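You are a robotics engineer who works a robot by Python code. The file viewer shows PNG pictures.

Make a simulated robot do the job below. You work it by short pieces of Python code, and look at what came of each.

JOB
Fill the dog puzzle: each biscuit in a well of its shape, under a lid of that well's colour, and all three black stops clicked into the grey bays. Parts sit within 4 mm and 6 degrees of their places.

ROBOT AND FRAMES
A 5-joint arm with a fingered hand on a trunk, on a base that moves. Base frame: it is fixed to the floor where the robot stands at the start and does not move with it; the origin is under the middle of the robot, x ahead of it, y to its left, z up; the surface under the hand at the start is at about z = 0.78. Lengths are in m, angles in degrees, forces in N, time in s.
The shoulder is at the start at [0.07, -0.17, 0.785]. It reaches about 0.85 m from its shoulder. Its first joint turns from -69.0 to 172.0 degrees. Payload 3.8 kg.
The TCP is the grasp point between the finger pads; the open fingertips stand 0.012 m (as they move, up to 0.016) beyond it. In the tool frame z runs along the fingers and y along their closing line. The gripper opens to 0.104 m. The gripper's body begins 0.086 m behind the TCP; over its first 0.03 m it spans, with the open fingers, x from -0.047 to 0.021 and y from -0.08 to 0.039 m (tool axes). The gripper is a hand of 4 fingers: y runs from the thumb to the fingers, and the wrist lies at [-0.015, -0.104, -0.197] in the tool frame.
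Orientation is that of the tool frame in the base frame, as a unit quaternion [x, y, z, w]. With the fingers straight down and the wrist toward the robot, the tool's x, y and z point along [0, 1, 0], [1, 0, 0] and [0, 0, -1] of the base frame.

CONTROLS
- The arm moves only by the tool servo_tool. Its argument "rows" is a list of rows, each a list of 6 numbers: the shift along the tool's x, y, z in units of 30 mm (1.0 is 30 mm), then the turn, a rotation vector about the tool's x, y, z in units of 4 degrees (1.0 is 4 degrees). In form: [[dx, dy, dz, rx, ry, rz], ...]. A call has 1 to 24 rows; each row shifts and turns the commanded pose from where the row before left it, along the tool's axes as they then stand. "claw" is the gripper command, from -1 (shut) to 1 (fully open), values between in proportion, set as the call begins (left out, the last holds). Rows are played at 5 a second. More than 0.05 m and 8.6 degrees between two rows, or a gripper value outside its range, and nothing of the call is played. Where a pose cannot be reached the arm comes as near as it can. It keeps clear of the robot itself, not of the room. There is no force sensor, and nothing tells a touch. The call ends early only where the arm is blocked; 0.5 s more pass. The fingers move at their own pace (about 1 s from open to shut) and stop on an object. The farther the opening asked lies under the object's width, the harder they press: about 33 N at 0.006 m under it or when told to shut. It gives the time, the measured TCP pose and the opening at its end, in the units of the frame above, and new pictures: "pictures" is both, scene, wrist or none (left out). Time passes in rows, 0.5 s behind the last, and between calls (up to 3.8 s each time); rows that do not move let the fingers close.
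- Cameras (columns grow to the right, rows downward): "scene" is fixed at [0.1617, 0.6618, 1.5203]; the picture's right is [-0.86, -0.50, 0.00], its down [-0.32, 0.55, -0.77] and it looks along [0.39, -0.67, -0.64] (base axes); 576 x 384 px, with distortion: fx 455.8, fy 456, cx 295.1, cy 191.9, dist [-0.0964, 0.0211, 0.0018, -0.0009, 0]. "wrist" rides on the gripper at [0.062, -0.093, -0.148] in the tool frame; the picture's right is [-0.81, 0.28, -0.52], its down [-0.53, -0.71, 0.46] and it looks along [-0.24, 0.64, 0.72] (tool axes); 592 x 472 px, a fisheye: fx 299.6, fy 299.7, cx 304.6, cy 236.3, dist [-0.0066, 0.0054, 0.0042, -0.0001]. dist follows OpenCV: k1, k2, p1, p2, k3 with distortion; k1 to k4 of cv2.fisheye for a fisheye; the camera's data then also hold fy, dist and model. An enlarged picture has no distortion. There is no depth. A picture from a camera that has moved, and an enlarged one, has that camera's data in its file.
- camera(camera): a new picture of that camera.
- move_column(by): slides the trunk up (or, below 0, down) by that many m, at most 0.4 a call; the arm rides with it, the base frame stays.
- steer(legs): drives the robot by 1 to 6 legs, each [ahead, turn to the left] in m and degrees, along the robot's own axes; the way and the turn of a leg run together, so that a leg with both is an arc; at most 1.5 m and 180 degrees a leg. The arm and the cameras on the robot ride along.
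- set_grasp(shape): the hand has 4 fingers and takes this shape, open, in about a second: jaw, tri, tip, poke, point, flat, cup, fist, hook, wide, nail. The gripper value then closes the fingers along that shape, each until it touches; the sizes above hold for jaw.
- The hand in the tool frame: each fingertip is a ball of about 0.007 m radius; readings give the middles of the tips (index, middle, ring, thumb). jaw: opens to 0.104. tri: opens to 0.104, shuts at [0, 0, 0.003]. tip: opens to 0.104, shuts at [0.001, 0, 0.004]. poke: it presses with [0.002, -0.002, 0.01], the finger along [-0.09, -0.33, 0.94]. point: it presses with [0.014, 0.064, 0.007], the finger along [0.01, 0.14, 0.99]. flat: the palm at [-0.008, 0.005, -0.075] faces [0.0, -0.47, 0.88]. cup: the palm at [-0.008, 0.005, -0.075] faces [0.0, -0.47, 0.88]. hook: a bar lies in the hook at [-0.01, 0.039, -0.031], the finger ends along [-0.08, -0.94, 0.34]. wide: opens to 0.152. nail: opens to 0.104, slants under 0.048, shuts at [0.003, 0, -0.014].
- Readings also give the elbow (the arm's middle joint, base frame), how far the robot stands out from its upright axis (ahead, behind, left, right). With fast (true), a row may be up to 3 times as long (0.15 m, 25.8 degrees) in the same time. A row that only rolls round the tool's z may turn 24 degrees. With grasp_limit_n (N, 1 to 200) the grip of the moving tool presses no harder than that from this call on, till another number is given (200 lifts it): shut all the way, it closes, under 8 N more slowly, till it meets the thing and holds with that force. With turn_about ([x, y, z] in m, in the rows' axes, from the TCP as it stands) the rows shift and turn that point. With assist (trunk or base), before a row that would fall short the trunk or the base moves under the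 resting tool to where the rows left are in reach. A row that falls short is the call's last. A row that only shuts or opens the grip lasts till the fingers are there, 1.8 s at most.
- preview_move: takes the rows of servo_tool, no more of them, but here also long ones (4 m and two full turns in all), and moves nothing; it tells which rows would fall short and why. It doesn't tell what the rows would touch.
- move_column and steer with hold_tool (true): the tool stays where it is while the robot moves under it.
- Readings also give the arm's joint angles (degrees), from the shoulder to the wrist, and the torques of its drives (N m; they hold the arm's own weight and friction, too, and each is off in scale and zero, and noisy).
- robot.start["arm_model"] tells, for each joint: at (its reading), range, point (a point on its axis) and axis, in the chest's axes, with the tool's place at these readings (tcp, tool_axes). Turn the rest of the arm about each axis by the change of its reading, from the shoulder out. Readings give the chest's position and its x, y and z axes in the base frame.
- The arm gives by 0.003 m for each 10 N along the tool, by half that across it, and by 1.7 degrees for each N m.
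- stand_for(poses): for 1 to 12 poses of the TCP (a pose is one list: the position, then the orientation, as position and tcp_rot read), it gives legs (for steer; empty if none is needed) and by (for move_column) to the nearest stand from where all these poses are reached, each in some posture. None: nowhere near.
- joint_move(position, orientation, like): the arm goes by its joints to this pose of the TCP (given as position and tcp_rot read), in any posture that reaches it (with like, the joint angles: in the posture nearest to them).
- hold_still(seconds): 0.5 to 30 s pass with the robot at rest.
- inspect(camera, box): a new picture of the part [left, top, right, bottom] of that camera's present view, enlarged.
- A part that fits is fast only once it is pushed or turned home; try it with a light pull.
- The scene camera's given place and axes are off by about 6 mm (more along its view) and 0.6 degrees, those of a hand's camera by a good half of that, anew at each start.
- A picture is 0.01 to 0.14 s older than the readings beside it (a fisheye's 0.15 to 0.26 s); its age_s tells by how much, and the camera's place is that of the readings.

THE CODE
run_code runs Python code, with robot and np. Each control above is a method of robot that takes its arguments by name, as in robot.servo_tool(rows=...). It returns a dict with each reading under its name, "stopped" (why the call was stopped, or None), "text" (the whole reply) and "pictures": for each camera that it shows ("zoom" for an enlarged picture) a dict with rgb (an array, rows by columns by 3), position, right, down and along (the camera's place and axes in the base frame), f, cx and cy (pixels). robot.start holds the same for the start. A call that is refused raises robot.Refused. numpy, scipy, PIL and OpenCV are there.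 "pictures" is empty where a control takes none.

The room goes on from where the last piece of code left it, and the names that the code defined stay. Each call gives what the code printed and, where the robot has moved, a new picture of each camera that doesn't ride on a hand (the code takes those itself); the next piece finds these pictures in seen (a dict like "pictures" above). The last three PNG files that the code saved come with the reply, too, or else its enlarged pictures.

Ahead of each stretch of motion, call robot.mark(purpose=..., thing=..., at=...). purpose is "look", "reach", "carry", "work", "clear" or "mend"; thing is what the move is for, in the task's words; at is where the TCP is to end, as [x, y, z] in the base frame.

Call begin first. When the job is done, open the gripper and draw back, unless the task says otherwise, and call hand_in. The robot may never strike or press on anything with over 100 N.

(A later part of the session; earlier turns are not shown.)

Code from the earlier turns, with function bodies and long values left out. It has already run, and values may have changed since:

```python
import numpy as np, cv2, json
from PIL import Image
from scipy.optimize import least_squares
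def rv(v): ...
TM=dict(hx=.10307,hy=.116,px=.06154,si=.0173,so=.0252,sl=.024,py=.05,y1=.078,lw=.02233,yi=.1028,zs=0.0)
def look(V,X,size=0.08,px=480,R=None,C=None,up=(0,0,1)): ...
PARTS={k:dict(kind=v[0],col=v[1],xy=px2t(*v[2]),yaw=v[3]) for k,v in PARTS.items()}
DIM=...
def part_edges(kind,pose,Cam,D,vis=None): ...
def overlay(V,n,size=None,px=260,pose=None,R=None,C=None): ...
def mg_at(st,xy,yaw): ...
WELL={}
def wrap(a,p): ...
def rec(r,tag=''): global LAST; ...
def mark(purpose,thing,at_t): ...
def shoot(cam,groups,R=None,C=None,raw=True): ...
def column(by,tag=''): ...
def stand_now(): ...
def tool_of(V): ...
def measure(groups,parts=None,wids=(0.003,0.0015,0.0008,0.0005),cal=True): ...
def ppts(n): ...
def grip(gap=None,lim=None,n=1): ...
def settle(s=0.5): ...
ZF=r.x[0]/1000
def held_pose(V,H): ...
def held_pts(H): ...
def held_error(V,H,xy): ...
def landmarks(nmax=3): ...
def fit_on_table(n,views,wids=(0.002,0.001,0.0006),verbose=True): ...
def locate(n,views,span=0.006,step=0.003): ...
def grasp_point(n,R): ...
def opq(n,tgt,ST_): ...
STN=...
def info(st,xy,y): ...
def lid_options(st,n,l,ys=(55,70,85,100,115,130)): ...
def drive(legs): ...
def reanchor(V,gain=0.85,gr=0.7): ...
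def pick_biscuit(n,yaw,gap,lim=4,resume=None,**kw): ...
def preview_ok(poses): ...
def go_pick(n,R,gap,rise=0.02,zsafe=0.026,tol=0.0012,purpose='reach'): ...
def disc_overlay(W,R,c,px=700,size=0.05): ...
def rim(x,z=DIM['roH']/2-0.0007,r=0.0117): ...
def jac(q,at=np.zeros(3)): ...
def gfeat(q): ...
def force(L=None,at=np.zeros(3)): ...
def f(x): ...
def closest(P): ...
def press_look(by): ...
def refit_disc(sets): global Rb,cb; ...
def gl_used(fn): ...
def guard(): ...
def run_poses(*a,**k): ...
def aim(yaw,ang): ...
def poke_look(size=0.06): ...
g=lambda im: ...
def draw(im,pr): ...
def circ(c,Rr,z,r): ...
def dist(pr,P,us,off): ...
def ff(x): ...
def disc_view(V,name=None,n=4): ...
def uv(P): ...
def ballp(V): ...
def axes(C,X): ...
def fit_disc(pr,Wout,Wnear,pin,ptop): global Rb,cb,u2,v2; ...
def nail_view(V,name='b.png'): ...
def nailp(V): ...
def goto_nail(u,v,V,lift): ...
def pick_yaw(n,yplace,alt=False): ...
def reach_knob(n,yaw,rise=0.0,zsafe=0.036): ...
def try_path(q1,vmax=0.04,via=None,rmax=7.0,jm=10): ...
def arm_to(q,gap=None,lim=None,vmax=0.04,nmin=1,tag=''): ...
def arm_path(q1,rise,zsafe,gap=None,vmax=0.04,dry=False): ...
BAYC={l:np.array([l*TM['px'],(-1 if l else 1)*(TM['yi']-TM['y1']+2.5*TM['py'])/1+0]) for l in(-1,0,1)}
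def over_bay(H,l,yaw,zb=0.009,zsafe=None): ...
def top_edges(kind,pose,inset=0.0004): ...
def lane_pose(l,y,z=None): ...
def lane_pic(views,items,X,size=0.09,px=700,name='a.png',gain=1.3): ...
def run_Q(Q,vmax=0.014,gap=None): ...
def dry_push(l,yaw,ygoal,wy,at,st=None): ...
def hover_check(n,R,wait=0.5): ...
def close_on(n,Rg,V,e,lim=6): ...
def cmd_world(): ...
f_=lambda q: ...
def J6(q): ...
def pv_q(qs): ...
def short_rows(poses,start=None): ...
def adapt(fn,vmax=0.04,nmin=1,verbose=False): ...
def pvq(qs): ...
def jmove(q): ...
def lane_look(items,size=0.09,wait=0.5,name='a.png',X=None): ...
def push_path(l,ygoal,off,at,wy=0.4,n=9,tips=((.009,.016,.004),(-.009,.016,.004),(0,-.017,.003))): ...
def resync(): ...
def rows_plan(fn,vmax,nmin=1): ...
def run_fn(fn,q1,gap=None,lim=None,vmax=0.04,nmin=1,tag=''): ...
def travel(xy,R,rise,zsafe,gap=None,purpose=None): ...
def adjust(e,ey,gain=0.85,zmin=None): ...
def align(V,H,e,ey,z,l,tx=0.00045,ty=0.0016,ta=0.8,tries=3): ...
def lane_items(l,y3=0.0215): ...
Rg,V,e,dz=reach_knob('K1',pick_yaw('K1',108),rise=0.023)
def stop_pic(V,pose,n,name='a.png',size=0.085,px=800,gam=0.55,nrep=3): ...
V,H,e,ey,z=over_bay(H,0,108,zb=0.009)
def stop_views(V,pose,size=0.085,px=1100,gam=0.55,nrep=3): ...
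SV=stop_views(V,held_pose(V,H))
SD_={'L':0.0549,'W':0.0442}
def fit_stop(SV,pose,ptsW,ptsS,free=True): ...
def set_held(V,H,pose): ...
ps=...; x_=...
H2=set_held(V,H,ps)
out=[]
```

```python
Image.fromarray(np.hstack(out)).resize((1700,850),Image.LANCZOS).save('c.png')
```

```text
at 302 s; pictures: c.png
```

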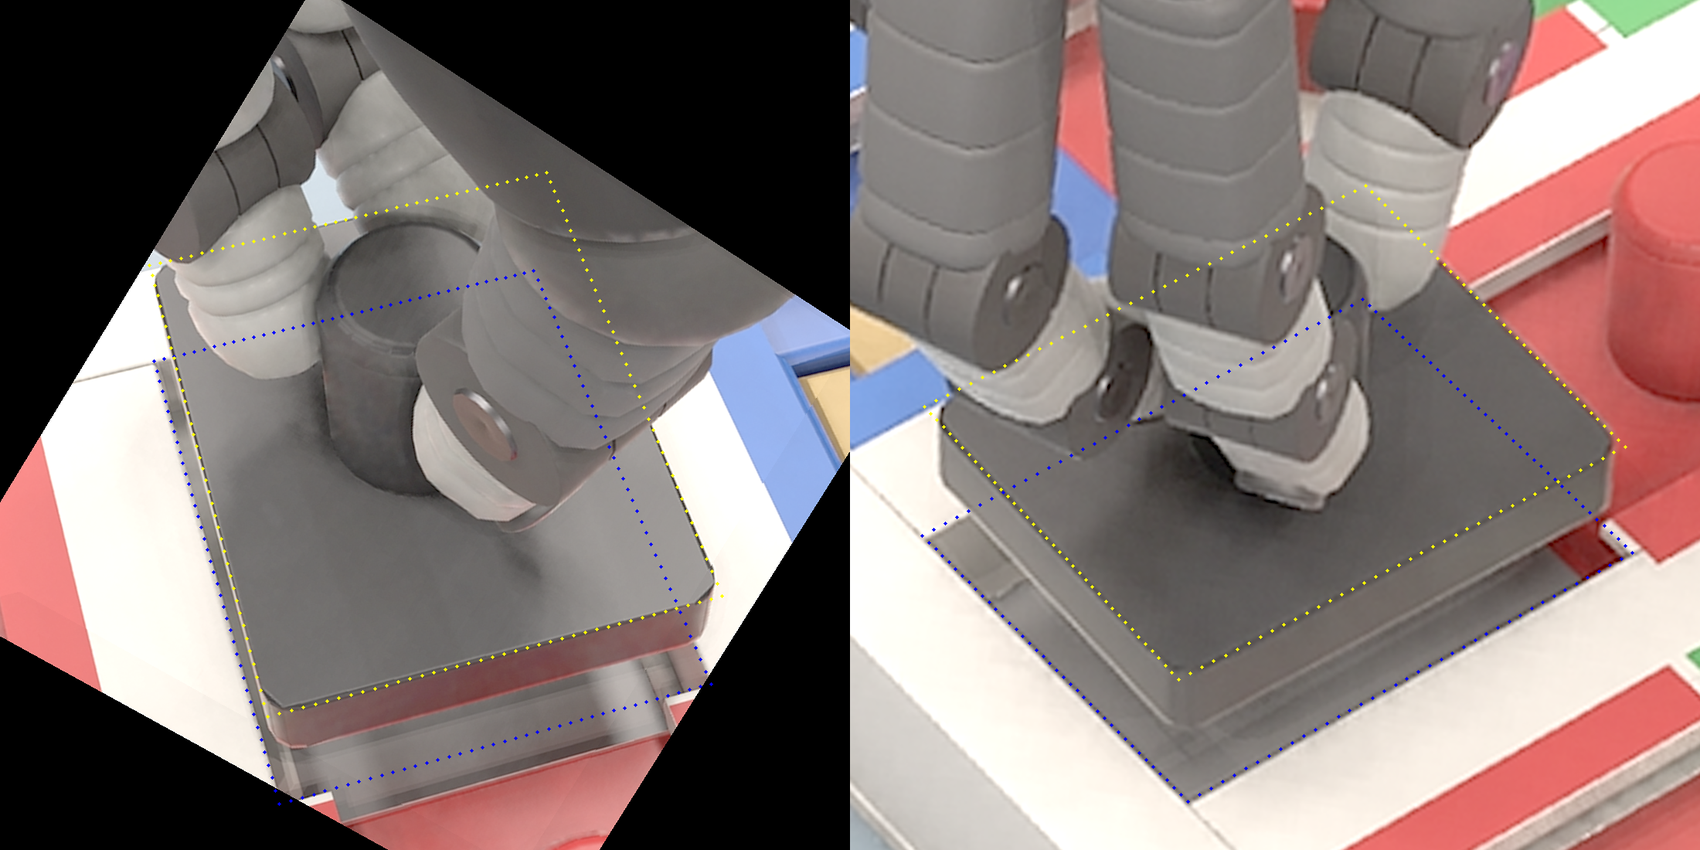

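```python
SD_.update(L=.05463,W=.0440); H=H2
def look_tool(H,l):
    settle(); V=measure([(held_pts(H),130)]+landmarks()); e,ey,z=held_error(V,H,BAYC[l]); return V,e,ey,z
adjust([-0.00045,-0.0002],1.25,gain=1); V,e,ey,z=look_tool(H,0)
def stop_overlay(V,pose,l,name='c.png',size=0.085,px=850):
    out=[]; sg=-1 if l else 1
    for im,pr,C in stop_views(V,pose,size,px,nrep=2):
        im=im.astype(np.uint8).copy(); s=np.linspace(0,1,30); y0,y1=sg*(2.5*TM['py']-TM['y1']),sg*TM['yi']; w=TM['lw']
        B=np.vstack([np.c_[w+0*s,y0+(y1-y0)*s,0*s],np.c_[-w+0*s,y0+(y1-y0)*s,0*s],np.c_[-w+2*w*s,y1+0*s,0*s],np.c_[-w+2*w*s,y0+0*s,0*s]])+[l*TM['px'],0,0]
        for u in pr(B): cv2.circle(im,(int(u[0]),int(u[1])),1,(0,0,255),-1)
        a,b,h=SD_['L']/2,SD_['W']/2,DIM['stopH']; s=s*2-1; A=np.linspace(0,2*np.pi,30); r=DIM['kr']-.0012
        for u in pr(np.vstack([np.c_[a*s,b+0*s,h+0*s],np.c_[a*s,-b+0*s,h+0*s],np.c_[a+0*s,b*s,h+0*s],np.c_[-a+0*s,b*s,h+0*s],np.c_[r*np.cos(A),r*np.sin(A),DIM['stopK']+0*A]])@pose[0].T+pose[1]): cv2.circle(im,(int(u[0]),int(u[1])),1,(255,255,0),-1)
        out.append(im)
    Image.fromarray(np.hstack(out)).save(name)
stop_overlay(V,held_pose(V,H),0)
```

```text
cam fit wrist n 420 tray 424 [] res 0.029 shift [-1.91 -0.02  0.8   0.07 -0.1  -0.03] sd [0.21 0.26 0.12 0.08 0.06 0.02]
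tool [-1.6 75.  37.8] yaw 107.80 tilt [0.27 0.07] | vs model [-0.7  0.1  0.1] [0.26 0.08 0.01] | vs reading [-1.6  0.2  1. ]
part [-0.32 76.33  9.57] to go [ 0.32 -0.63] yaw -0.21 tilt [-1.8 -0.5]
at 303 s; pictures: scene, c.png
```

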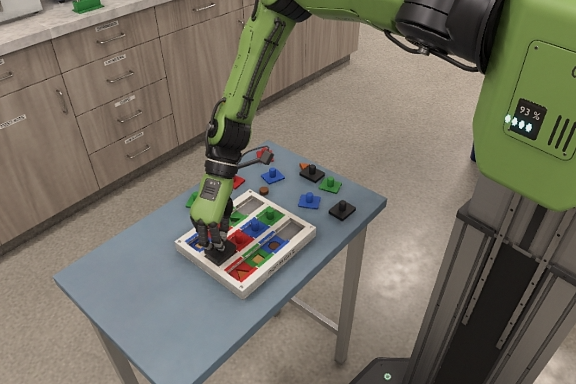

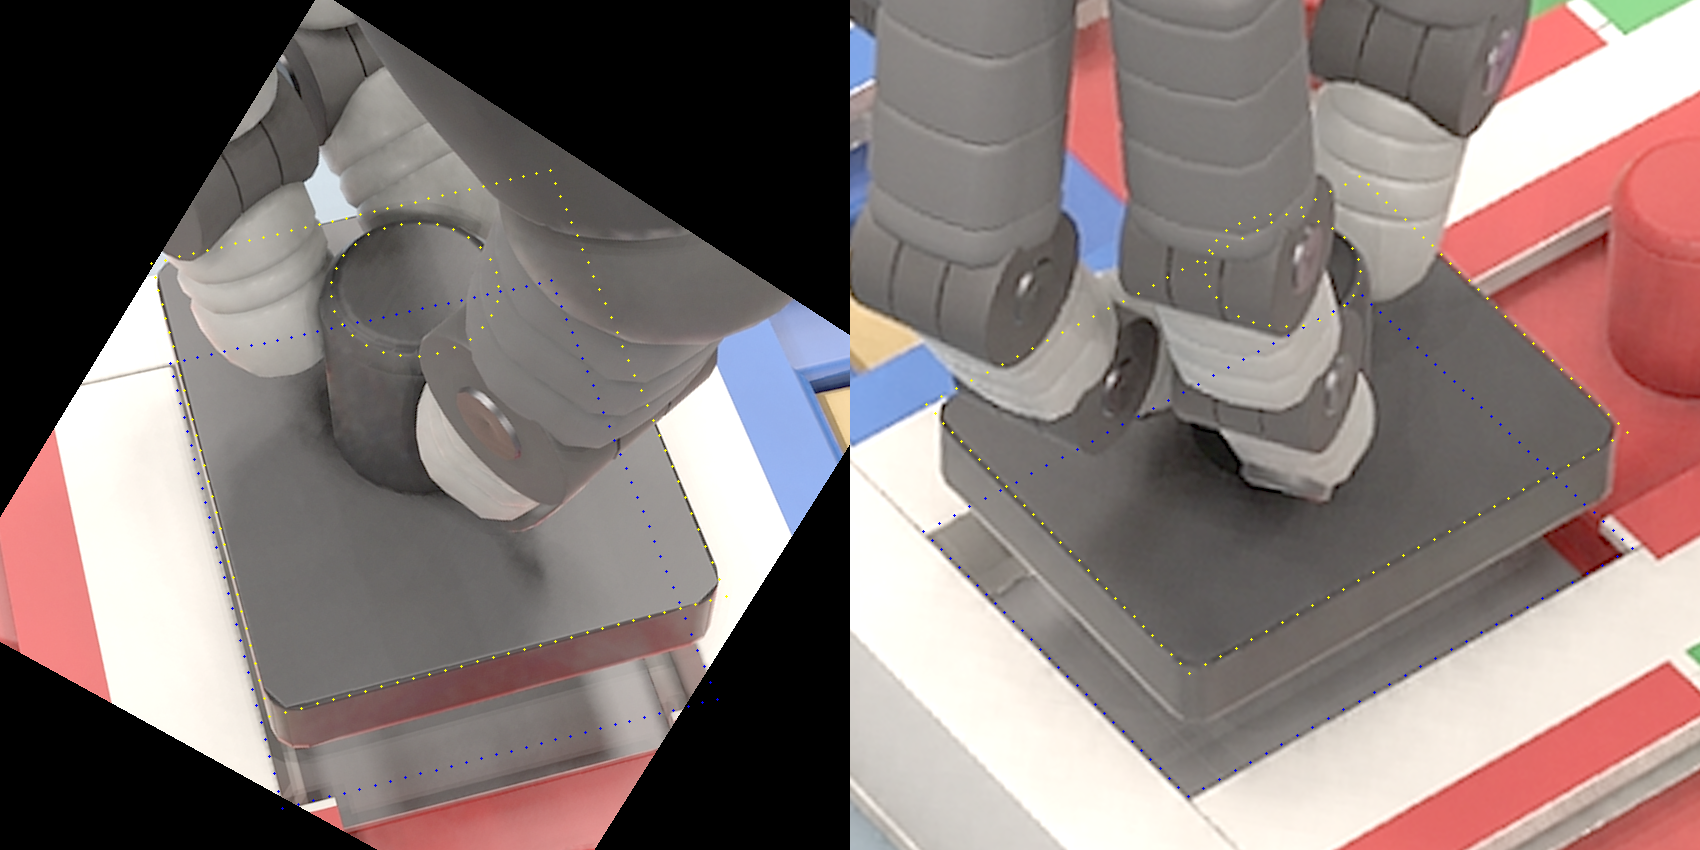

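```python
Fh=force(); column(-0.005-z); V,e,ey,z=look_tool(H,0); print(np.round(force()-Fh,1),LAST['fingertips'])
stop_overlay(V,held_pose(V,H),0)
```

```text
cam fit wrist n 396 tray 404 [] res 0.034 shift [-0.9  -0.93 -0.82  0.16 -0.07  0.05] sd [0.18 0.25 0.13 0.08 0.05 0.02]
tool [-1.1 74.4 23.7] yaw 107.77 tilt [0.36 0.09] | vs model [-0.3 -0.5  0.6] [ 0.35  0.1  -0.02] | vs reading [-0.8 -0.5 -0.5]
part [ 0.15 75.78 -4.49] to go [-0.15 -0.08] yaw -0.18 tilt [-1.8 -0.6]
[ 0.  -0.8  1.7] [[0.0092, 0.0102, 0.0048], [-0.009, 0.0109, 0.0039], [-0.0252, -0.0049, -0.0651], [-0.0008, -0.0147, 0.0029]]
at 304 s; pictures: scene, c.png
```

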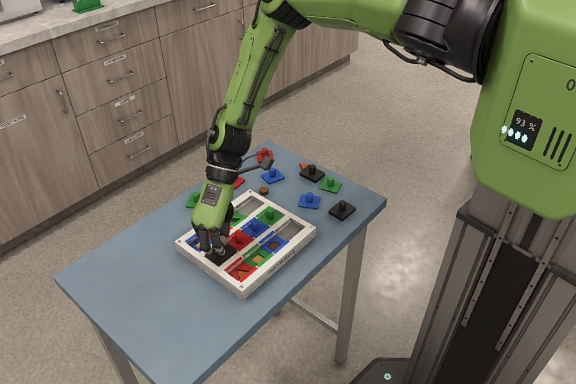

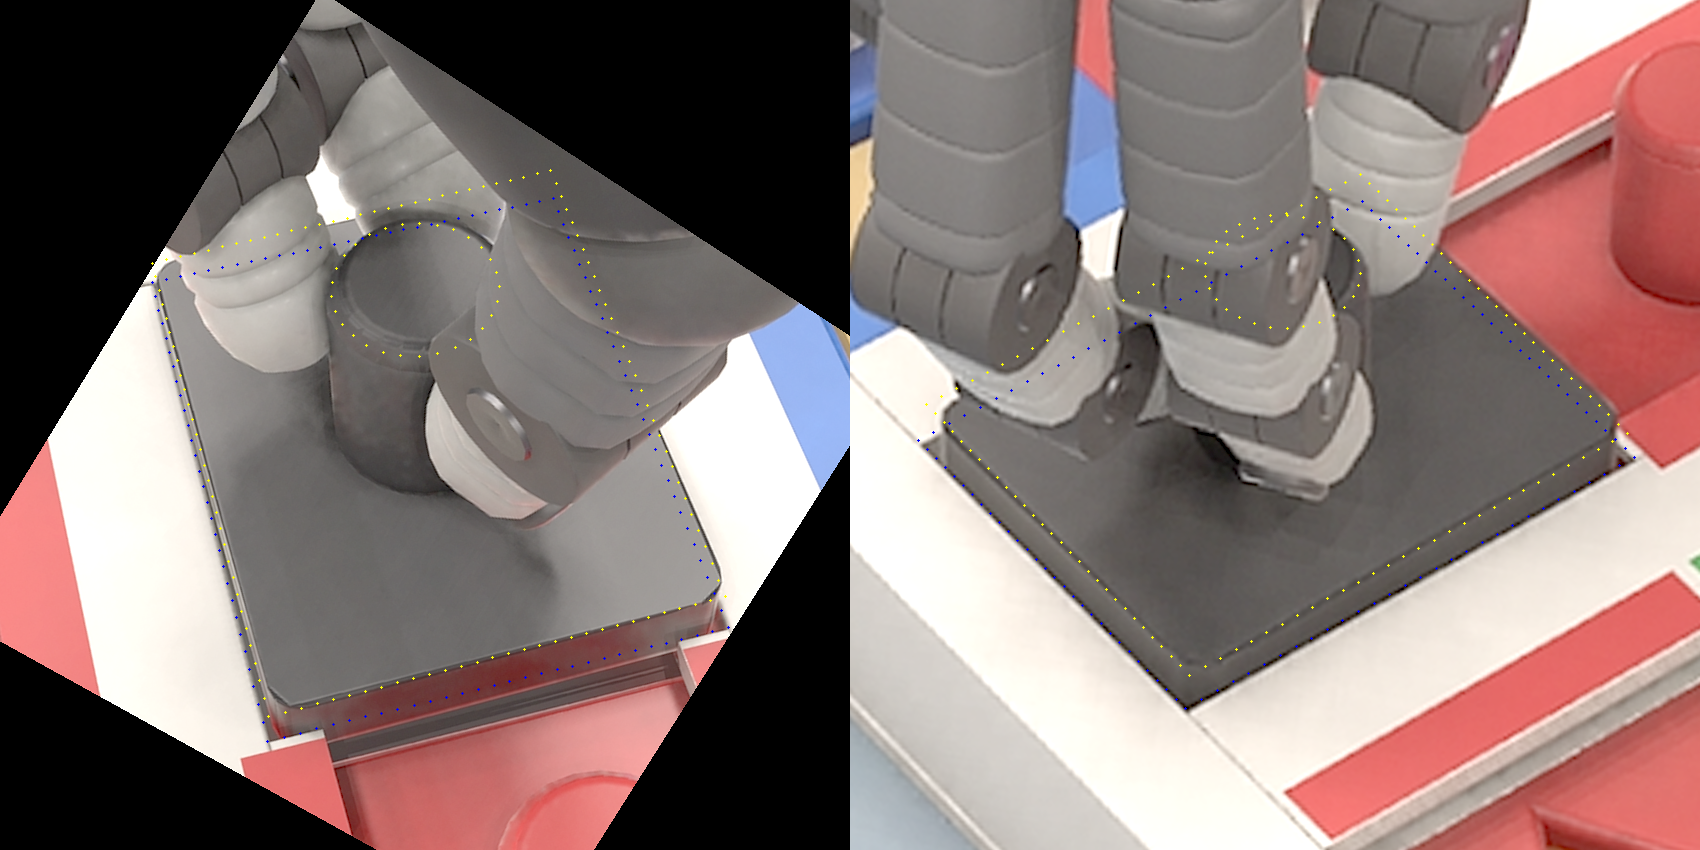

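```python
mark('work','black stop',V['pt']+[0,0,-0.006])
grip(None,20); column(ZF-0.003-z); V,e,ey,z=look_tool(H,0); print(np.round(force()-Fh,1),LAST['fingertips'])
stop_overlay(V,lane_pose(0,BAYC[0][1]),0)
```

```text
grip: t 304.6 gap 0.0084 tips [[0.0089, 0.0102, 0.004], [-0.009, 0.0109, 0.0039], [-0.0249, -0.0034, -0.0655], [-0.0008, -0.0143, 0.0032]] None
cam fit wrist n 383 tray 392 [] res 0.031 shift [-1.09 -0.91  0.41  0.01  0.04 -0.08] sd [0.19 0.26 0.12 0.09 0.06 0.02]
tool [-1.6 75.7 16.5] yaw 107.87 tilt [0.37 0.01] | vs model [-0.8  0.8  2.4] [0.36 0.01 0.09] | vs reading [-1.  -0.9  0.4]
part [ -0.33  77.13 -11.71] to go [ 0.33 -1.43] yaw -0.28 tilt [-1.9 -0.6]
[ 2.2 -3.9 16. ] [[0.0088, 0.0064, 0.0037], [-0.0089, 0.0097, 0.0035], [-0.0249, -0.0034, -0.0655], [-0.0007, -0.0148, 0.0027]]
at 306 s; pictures: scene, c.png
```

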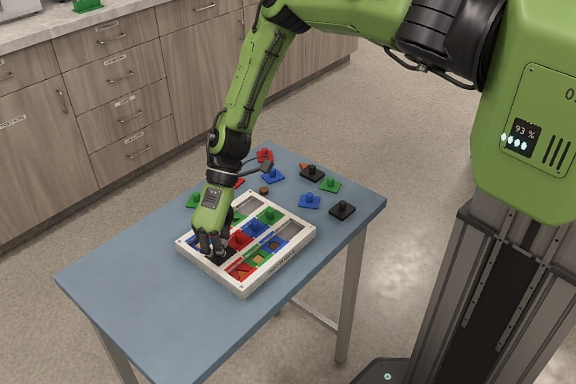

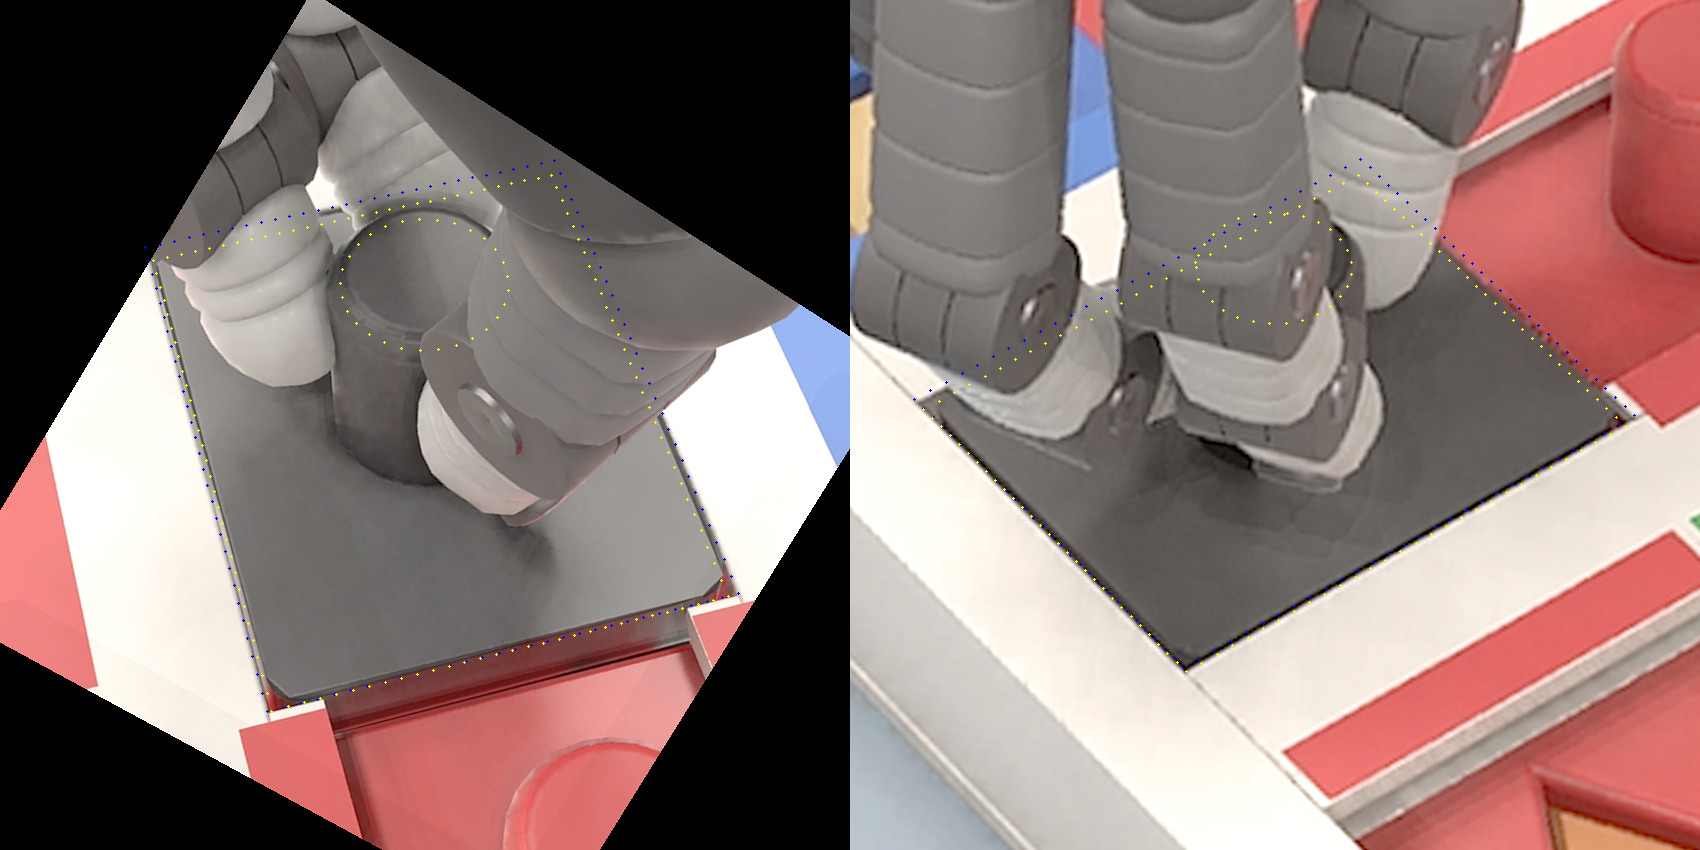

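```python
ps0=lane_pose(0,BAYC[0][1]); SV=stop_views(V,ps0,0.085,1100)
Image.fromarray(SV[0][0].astype(np.uint8)).save('a.png'); Image.fromarray(SV[1][0].astype(np.uint8)).save('b.png')
```

```text
at 306 s; pictures: a.png, b.png
```

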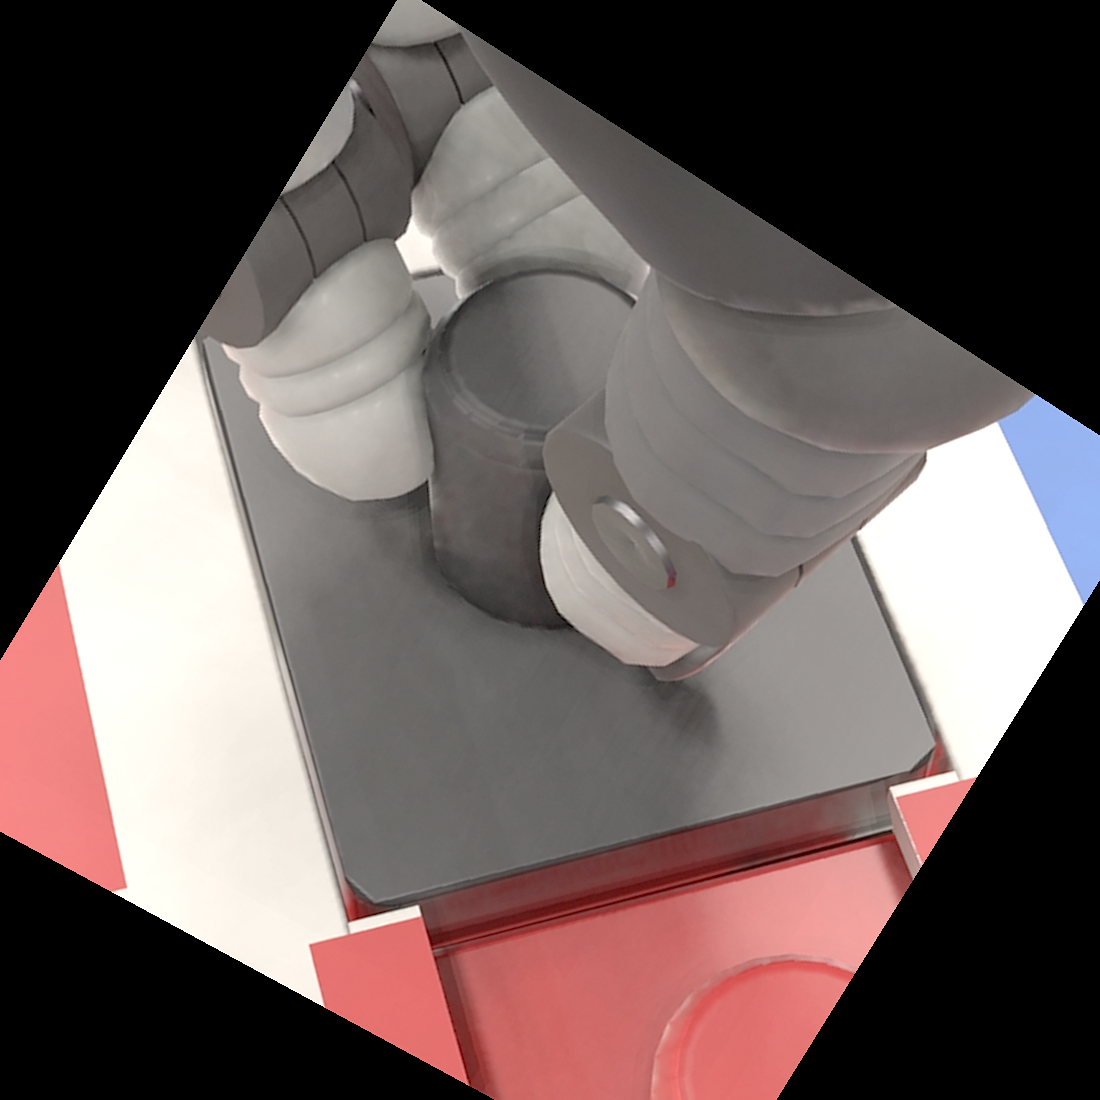

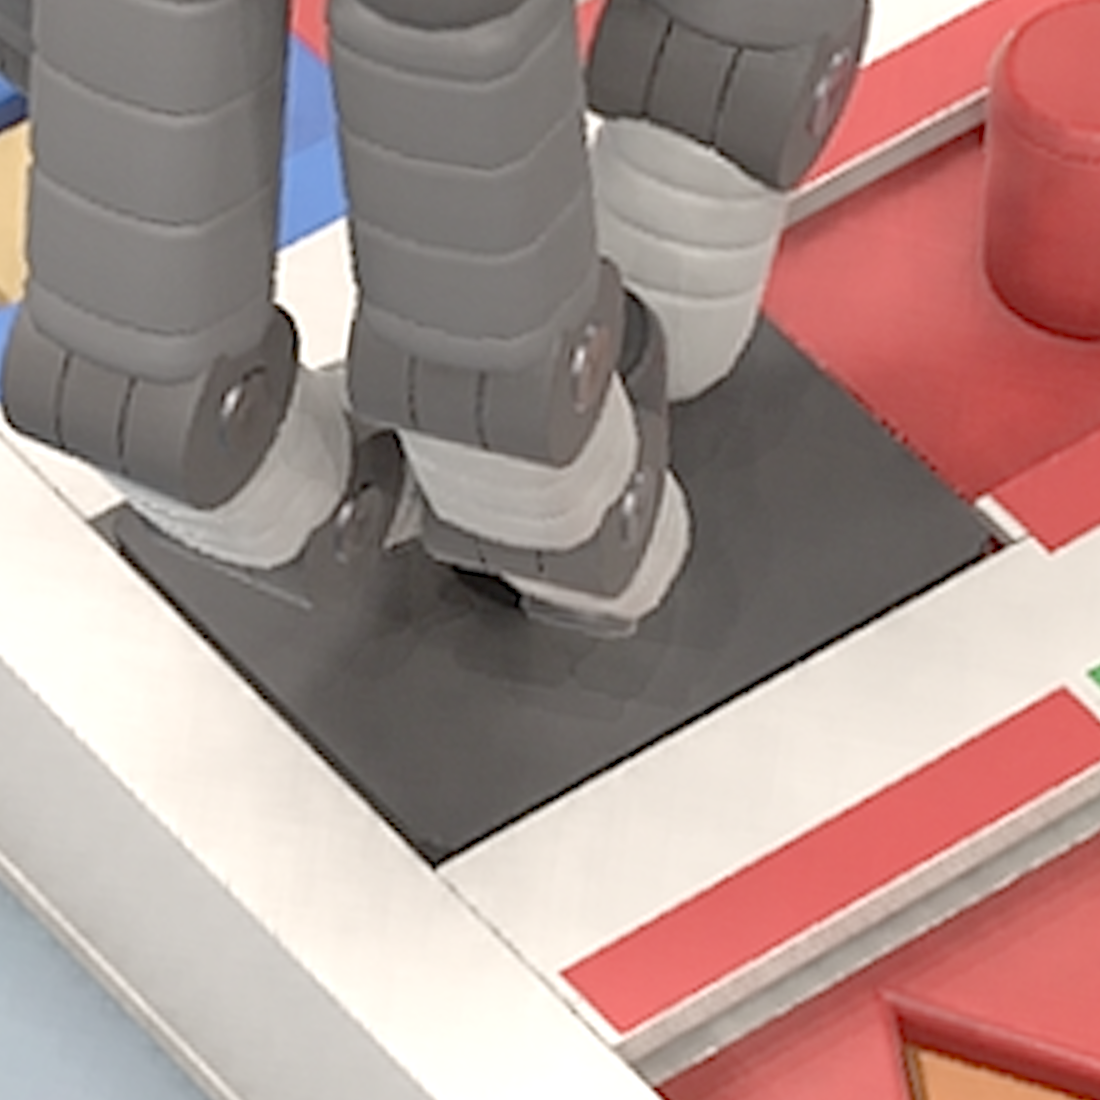

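```python
ps,x_=fit_stop(SV,ps0,[(205,345),(255,540),(300,705),(345,875),(385,903),(560,860),(740,815),(912,770),(858,540),(895,640),(934,742),(420,276),(442,271)],[(768,315),(870,418),(975,515),(135,560),(280,700),(410,830),(470,838),(700,712),(960,562)],free=False); print(ps[1]*1000)
grip(None,33); column(-0.0035); V,e,ey,z=look_tool(H,0); print(np.round(force()-Fh,1),LAST['fingertips'])
stop_overlay(V,lane_pose(0,BAYC[0][1]),0)
```

```text
change [ 0.22  0.17  1.34  0.43 -0.21 -0.04 54.63 43.99] sd [0.09 0.1  0.13 0.23 0.43 0.18 0.05 0.05] res 2.1
[ 0.2237 75.8701 -9.1487]
grip: t 306.7 gap 0.0069 tips [[0.0088, 0.0064, 0.0037], [-0.0132, 0.0087, 0.0033], [-0.0249, -0.0034, -0.0655], [-0.0016, -0.012, 0.0022]] None
cam fit wrist n 388 tray 394 [] res 0.030 shift [-0.44 -0.91 -0.29  0.13  0.11 -0.01] sd [0.18 0.24 0.12 0.08 0.06 0.02]
tool [-0.4 74.  14.8] yaw 107.82 tilt [ 0.6  -0.36] | vs model [ 0.4 -0.9  4.2] [ 0.59 -0.36  0.03] | vs reading [-0.7 -0.6 -0.1]
part [  1.03  75.49 -13.4 ] to go [-1.03  0.21] yaw -0.23 tilt [-2.3 -0.8]
[  5.5 -11.5  29.6] [[0.0106, 0.0061, 0.0037], [-0.011, 0.0087, 0.0021], [-0.0249, -0.0034, -0.0655], [0.0001, -0.0122, 0.0023]]
at 308 s; pictures: scene, c.png
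```

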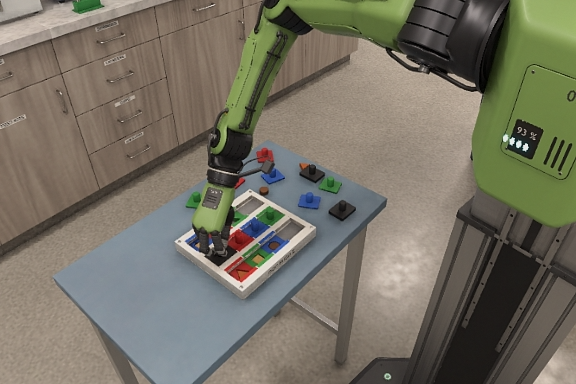

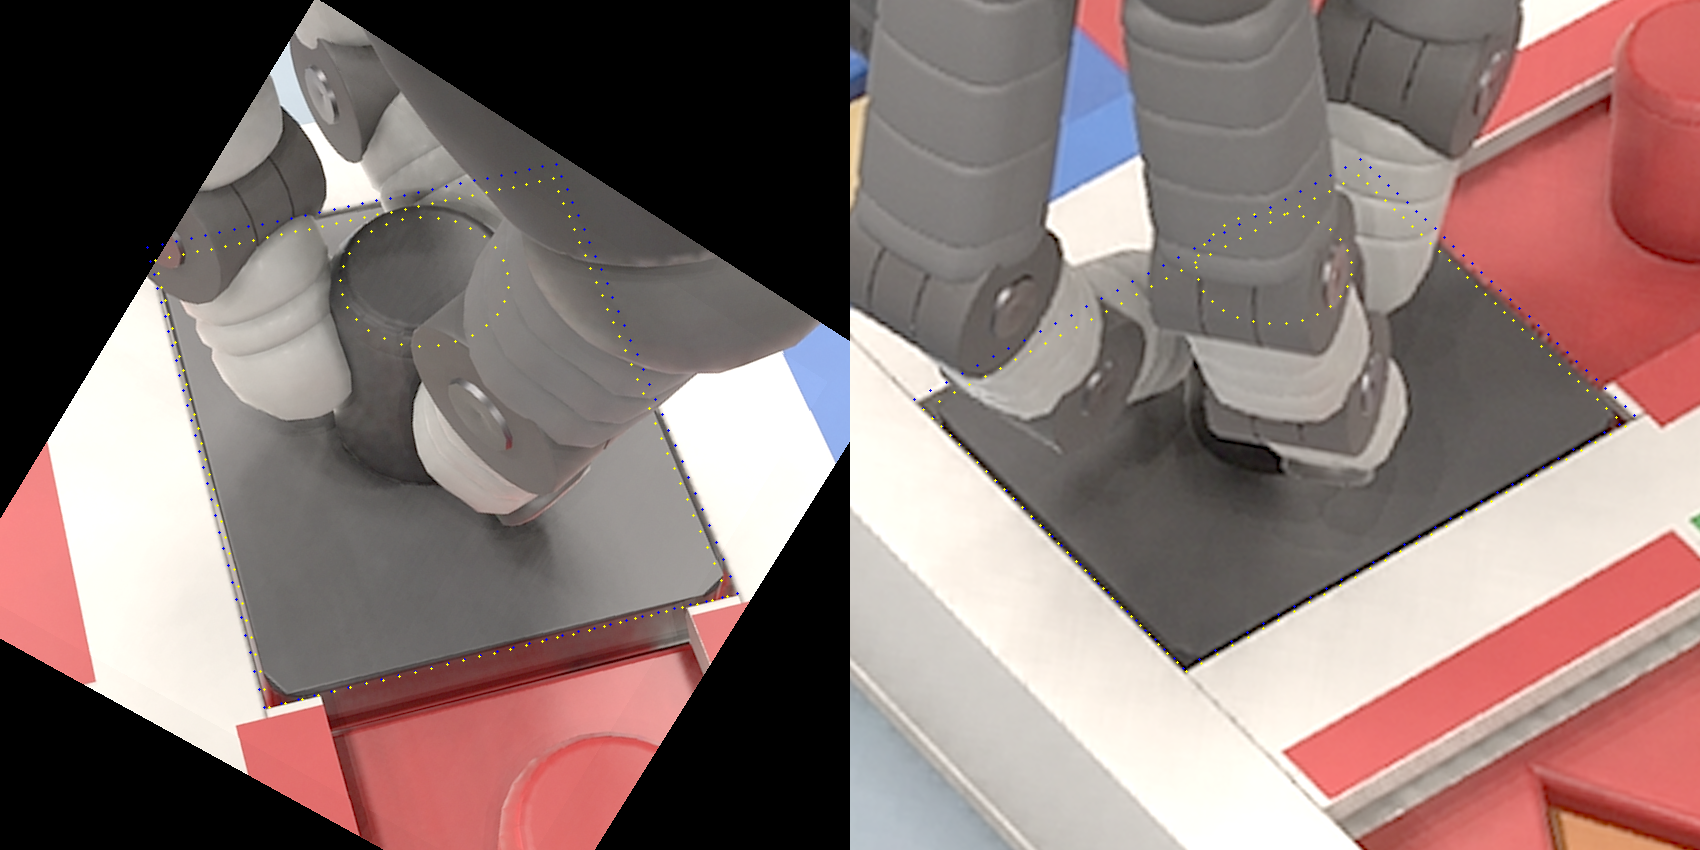

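```python
grip(None,4); column(0.010); V,e,ey,z=look_tool(H,0); print(np.round(force()-Fh,1),LAST['fingertips'],LAST['finger_gap'])
stop_overlay(V,lane_pose(0,BAYC[0][1],-0.00915),0)
```

```text
grip: t 308.4 gap 0.0074 tips [[0.0096, 0.0062, 0.0033], [-0.0101, 0.0088, 0.0017], [-0.025, -0.0032, -0.0654], [0.0001, -0.0156, 0.0029]] None
cam fit wrist n 394 tray 399 [] res 0.027 shift [-0.86 -0.47  0.65  0.05 -0.01 -0.04] sd [0.19 0.25 0.12 0.08 0.06 0.02]
tool [-2.  74.7 20.4] yaw 107.91 tilt [0.22 0.27] | vs model [-1.2 -0.2 -0.2] [0.21 0.27 0.12] | vs reading [-0.8 -0.4  0.8]
part [-0.83 76.01 -7.87] to go [ 0.83 -0.31] yaw -0.32 tilt [-1.6 -0.5]
[-2.3 -1.5 -2.8] [[0.009, 0.0085, 0.0034], [-0.009, 0.0122, 0.0046], [-0.0248, -0.0048, -0.0627], [0.0009, -0.0146, 0.0029]] 0.0084
at 310 s; pictures: scene, c.png
```

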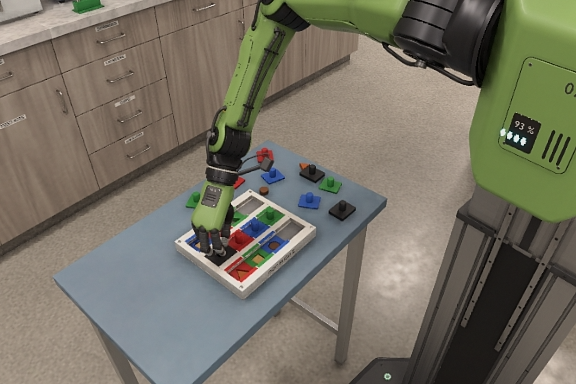

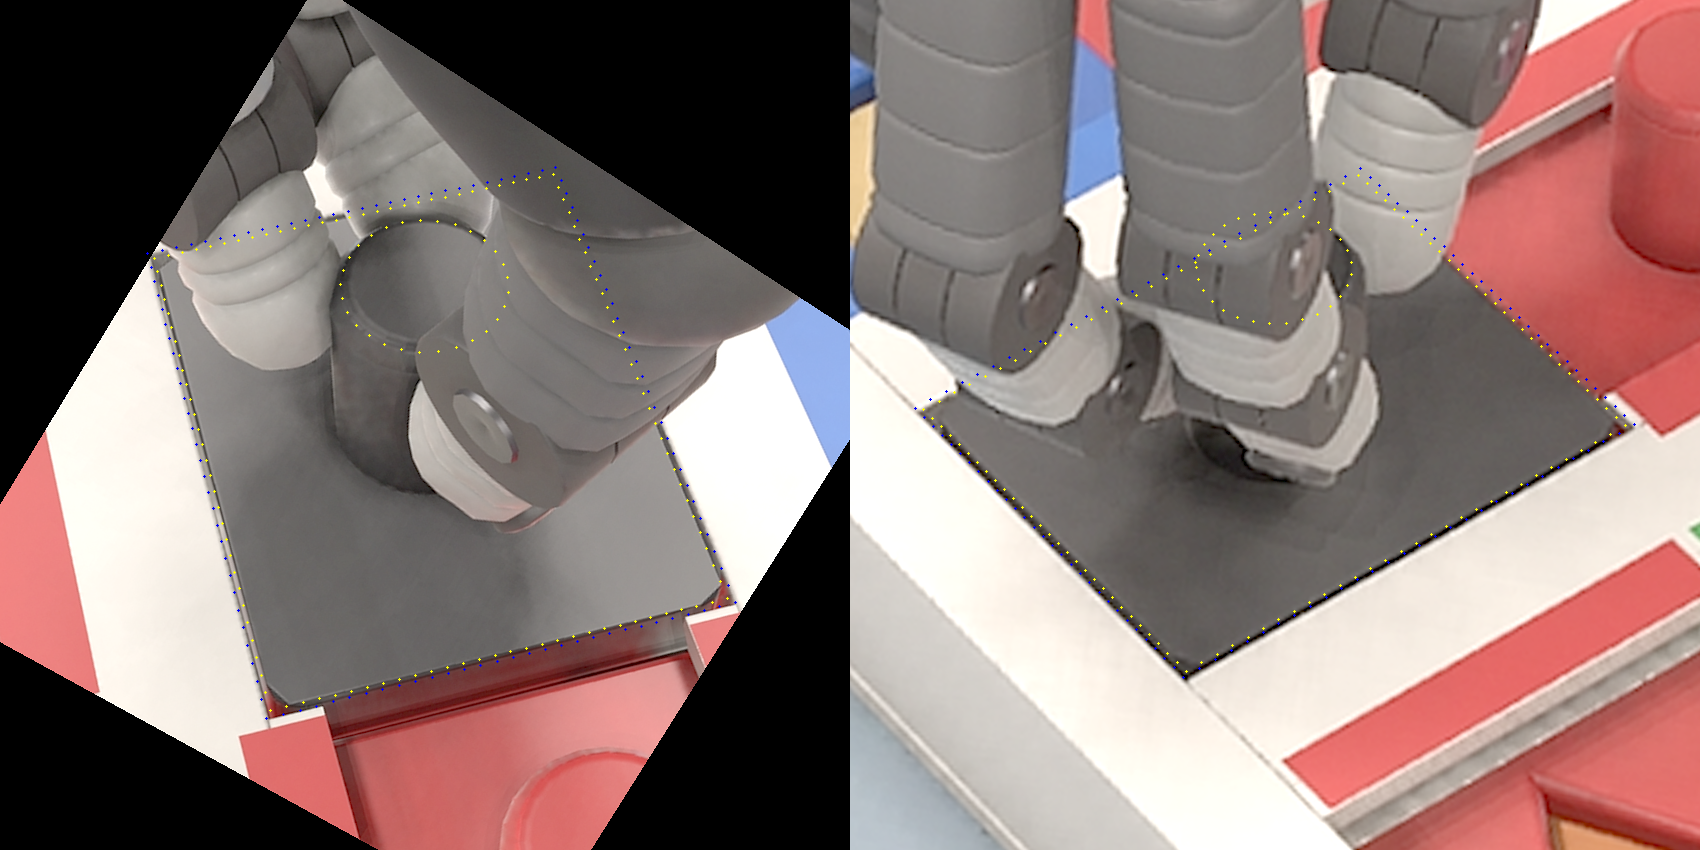

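```python
PARTS['K1'].update(lane=0)
print(STN.shape,STN.min(0),STN.max(0)); print(PARTS['T2'],PARTS['C3'],WELL[1,2],WELL[1,3])
VSn=shoot('scene',[(ppts(n),96) for n in('T2','K2','C3')],raw=False)
print(locate('T2',[VSn],span=0.003),PARTS['T2']); fit_on_table('K2',[VSn]); fit_on_table('C3',[VSn])
Image.fromarray(np.hstack([overlay(VSn,'T2',0.09,600),overlay(VSn,'K2',0.11,600)])).save('a.png')
```

```text
(25245, 3) [-0.6 -0.4 35. ] [ -0.46   0.1  115.  ]
{'kind': 'tr', 'col': 'o', 'xy': array([ 0.0775, -0.2991]), 'yaw': np.float64(120.23160647580923)} {'kind': 'ro', 'col': 'n', 'xy': array([ 0.0907, -0.1535]), 'yaw': np.float64(0.00012597267198523514)} {'xy': array([0.0621, 0.0281]), 'col': 'r', 'sh': 'ro', 'c': array([0.0621, 0.0281])} {'xy': array([ 0.0621, -0.0224]), 'col': 'g', 'sh': 'tr', 'c': array([ 0.0591, -0.0224])}
located T2 (33, array([ 0.0773, -0.2985]), np.float64(120.53313426290254))
33 {'kind': 'tr', 'col': 'o', 'xy': array([ 0.0773, -0.2985]), 'yaw': np.float64(120.53313426290254)}
   K2 scene [58] moved [-0.05  0.04  0.01] res 0.05
   C3 scene [37] moved [ 0.18 -0.21 -0.  ] res 0.03
at 310 s; pictures: a.png
```

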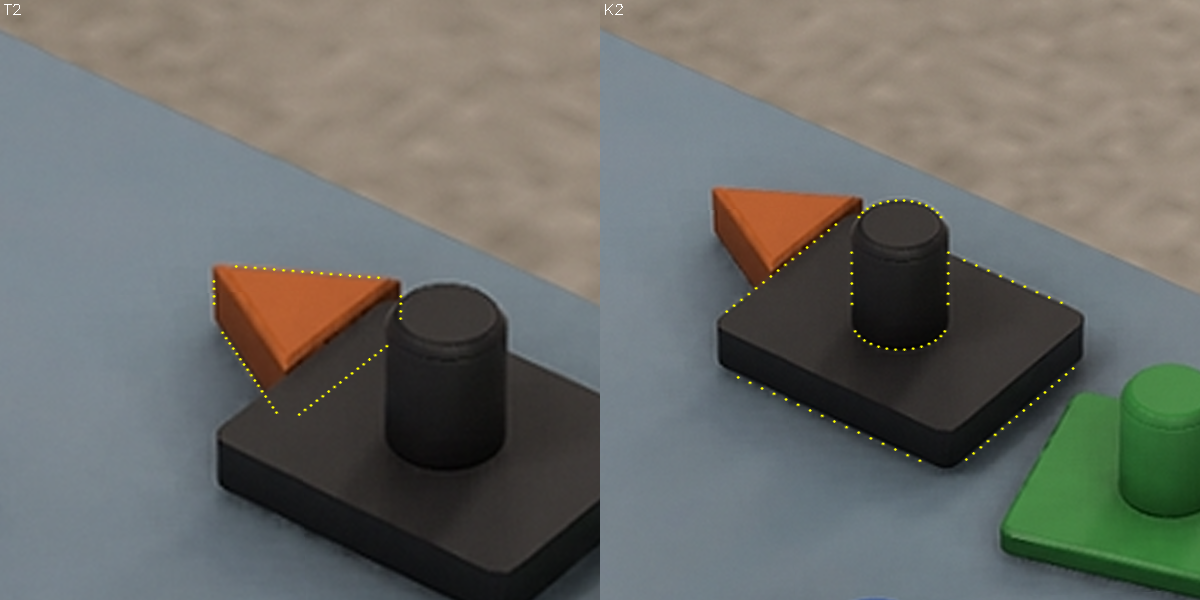

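```python
import itertools
def op_best(n,l,S_,ret=False):
    p=PARTS[n]
    if p['kind']=='lid':
        yp=np.arange(75,126,5.); pl=np.minimum(mg_at(S_,BAYC[l],yp),mg_at(S_,BAYC[l]+[0,.053],yp-15))
    elif p['kind']=='stop':
        yp=np.arange(0,141,5.); pl=mg_at(S_,BAYC[l],yp)
    d=wrap(90-p['yaw'],180); M=np.concatenate([np.minimum(mg_at(S_,p['xy'],yp-dd),pl) for dd in(d,d-180*np.sign(d))],1)
    if ret: i=M[0].argmax(); dd=(d,d-180*np.sign(d))[i//len(yp)]; return yp[i%len(yp)]-dd,yp[i%len(yp)],M[0,i]
    return M.max(1)
gS=np.array(list(itertools.product(np.arange(-.58,-.475,.01),np.arange(-.32,.021,.02),np.arange(30,86,2.5))))
QQ={(n,l):op_best(n,l,gS) for n in('R1','R2','G2','G3','B2','B3','K2','K3') for l in(-1,1)}
QQ['C3']=opq('C3',(1,2),gS); QQ['T2']=opq('T2',(1,3),gS)
pairq=lambda a,b:np.maximum(np.minimum(QQ[a,-1],QQ[b,1]),np.minimum(QQ[a,1],QQ[b,-1]))
tot=np.min([pairq('R1','R2'),pairq('G2','G3'),pairq('B2','B3'),QQ['K2',-1],QQ['K3',1],QQ['C3'],QQ['T2']],0)
for i in np.argsort(-tot)[:8]: print(np.round(gS[i],2),round(tot[i],1),{(k if isinstance(k,str) else k[0]+'%+d'%k[1]):round(v[i]) for k,v in QQ.items()})
tot2=np.min([pairq('R1','R2'),pairq('G2','G3'),pairq('B2','B3'),QQ['K2',-1],QQ['K3',1],QQ['C3']],0)
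for i in np.argsort(-tot2)[:4]: print('noT',np.round(gS[i],2),round(tot2[i],1),{(k if isinstance(k,str) else k[0]+'%+d'%k[1]):round(v[i]) for k,v in QQ.items()})
for i in np.argsort(-QQ['T2'])[:6]: print('T',np.round(gS[i],2),round(QQ['T2'][i],1),round(tot2[i],1))
print(stand_now())
```

```text
[-0.48  0.   45.  ] -1.6 {'R1-1': 1, 'R1+1': 5, 'R2-1': -6, 'R2+1': -1, 'G2-1': -2, 'G2+1': -2, 'G3-1': -2, 'G3+1': 2, 'B2-1': 5, 'B2+1': 9, 'B3-1': 1, 'B3+1': 4, 'K2-1': -1, 'K2+1': 3, 'K3-1': 5, 'K3+1': 5, 'C3': 14, 'T2': 4}
[-0.51  0.   50.  ] -1.7 {'R1-1': 1, 'R1+1': 5, 'R2-1': -6, 'R2+1': -2, 'G2-1': 0, 'G2+1': 0, 'G3-1': -3, 'G3+1': 2, 'B2-1': 5, 'B2+1': 9, 'B3-1': 0, 'B3+1': 4, 'K2-1': -2, 'K2+1': 2, 'K3-1': 5, 'K3+1': 5, 'C3': 12, 'T2': 4}
[-0.5  0.  47.5] -1.7 {'R1-1': 1, 'R1+1': 5, 'R2-1': -6, 'R2+1': -2, 'G2-1': -1, 'G2+1': -1, 'G3-1': -2, 'G3+1': 2, 'B2-1': 5, 'B2+1': 9, 'B3-1': 0, 'B3+1': 4, 'K2-1': -1, 'K2+1': 3, 'K3-1': 5, 'K3+1': 5, 'C3': 13, 'T2': 5}
[-0.49 -0.2  60.  ] -1.8 {'R1-1': 7, 'R1+1': 9, 'R2-1': 1, 'R2+1': 1, 'G2-1': -2, 'G2+1': -2, 'G3-1': -1, 'G3+1': -1, 'B2-1': 10, 'B2+1': 13, 'B3-1': 8, 'B3+1': 10, 'K2-1': 4, 'K2+1': 6, 'K3-1': 8, 'K3+1': 8, 'C3': 13, 'T2': -2}
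[-0.48 -0.02 47.5 ] -1.9 {'R1-1': 1, 'R1+1': 6, 'R2-1': -5, 'R2+1': -2, 'G2-1': -1, 'G2+1': -1, 'G3-1': -3, 'G3+1': 1, 'B2-1': 5, 'B2+1': 10, 'B3-1': 0, 'B3+1': 5, 'K2-1': -2, 'K2+1': 2, 'K3-1': 4, 'K3+1': 4, 'C3': 14, 'T2': 2}
[-0.52  0.   52.5 ] -2.2 {'R1-1': 1, 'R1+1': 5, 'R2-1': -7, 'R2+1': -2, 'G2-1': -2, 'G2+1': -2, 'G3-1': -3, 'G3+1': 1, 'B2-1': 6, 'B2+1': 9, 'B3-1': -2, 'B3+1': 2, 'K2-1': -2, 'K2+1': 1, 'K3-1': 5, 'K3+1': 5, 'C3': 11, 'T2': 3}
[-0.49  0.   47.5 ] -2.3 {'R1-1': 1, 'R1+1': 5, 'R2-1': -6, 'R2+1': -1, 'G2-1': 1, 'G2+1': 1, 'G3-1': -3, 'G3+1': 2, 'B2-1': 5, 'B2+1': 9, 'B3-1': -1, 'B3+1': 4, 'K2-1': -2, 'K2+1': 2, 'K3-1': 5, 'K3+1': 5, 'C3': 13, 'T2': 3}
[-0.5   0.02 47.5 ] -2.4 {'R1-1': 1, 'R1+1': 5, 'R2-1': -6, 'R2+1': -2, 'G2-1': 2, 'G2+1': 2, 'G3-1': -3, 'G3+1': 1, 'B2-1': 4, 'B2+1': 9, 'B3-1': -1, 'B3+1': 3, 'K2-1': -2, 'K2+1': 2, 'K3-1': 5, 'K3+1': 5, 'C3': 12, 'T2': 3}
noT [-0.48 -0.18 57.5 ] 0.6 {'R1-1': 7, 'R1+1': 9, 'R2-1': 1, 'R2+1': 1, 'G2-1': 1, 'G2+1': 1, 'G3-1': 1, 'G3+1': 1, 'B2-1': 9, 'B2+1': 13, 'B3-1': 7, 'B3+1': 10, 'K2-1': 4, 'K2+1': 5, 'K3-1': 8, 'K3+1': 9, 'C3': 13, 'T2': -2}
noT [-0.49 -0.16 57.5 ] -0.4 {'R1-1': 5, 'R1+1': 8, 'R2-1': 0, 'R2+1': 0, 'G2-1': 1, 'G2+1': 1, 'G3-1': 0, 'G3+1': 0, 'B2-1': 8, 'B2+1': 12, 'B3-1': 6, 'B3+1': 8, 'K2-1': 2, 'K2+1': 4, 'K3-1': 7, 'K3+1': 7, 'C3': 14, 'T2': -3}
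noT [-0.48 -0.14 55.  ] -0.7 {'R1-1': 5, 'R1+1': 8, 'R2-1': -1, 'R2+1': -1, 'G2-1': 2, 'G2+1': 3, 'G3-1': 1, 'G3+1': 1, 'B2-1': 7, 'B2+1': 12, 'B3-1': 5, 'B3+1': 8, 'K2-1': 2, 'K2+1': 4, 'K3-1': 7, 'K3+1': 7, 'C3': 14, 'T2': -4}
noT [-0.48 -0.12 55.  ] -1.3 {'R1-1': 4, 'R1+1': 7, 'R2-1': -1, 'R2+1': -1, 'G2-1': -1, 'G2+1': -1, 'G3-1': 0, 'G3+1': 0, 'B2-1': 7, 'B2+1': 11, 'B3-1': 3, 'B3+1': 6, 'K2-1': 0, 'K2+1': 2, 'K3-1': 5, 'K3+1': 5, 'C3': 15, 'T2': -4}
T [-0.51 -0.02 42.5 ] 11.5 -10.0
T [-0.48  0.   37.5 ] 11.4 -10.0
T [-0.52 -0.06 47.5 ] 11.4 -10.0
T [-0.51 -0.04 45.  ] 11.4 -10.0
T [-0.49 -0.02 40.  ] 11.3 -9.4
T [-0.5   0.02 37.5 ] 11.2 -10.0
[-0.4936 -0.1178 83.1388]
at 310 s; pictures: none, as the robot has not moved
```

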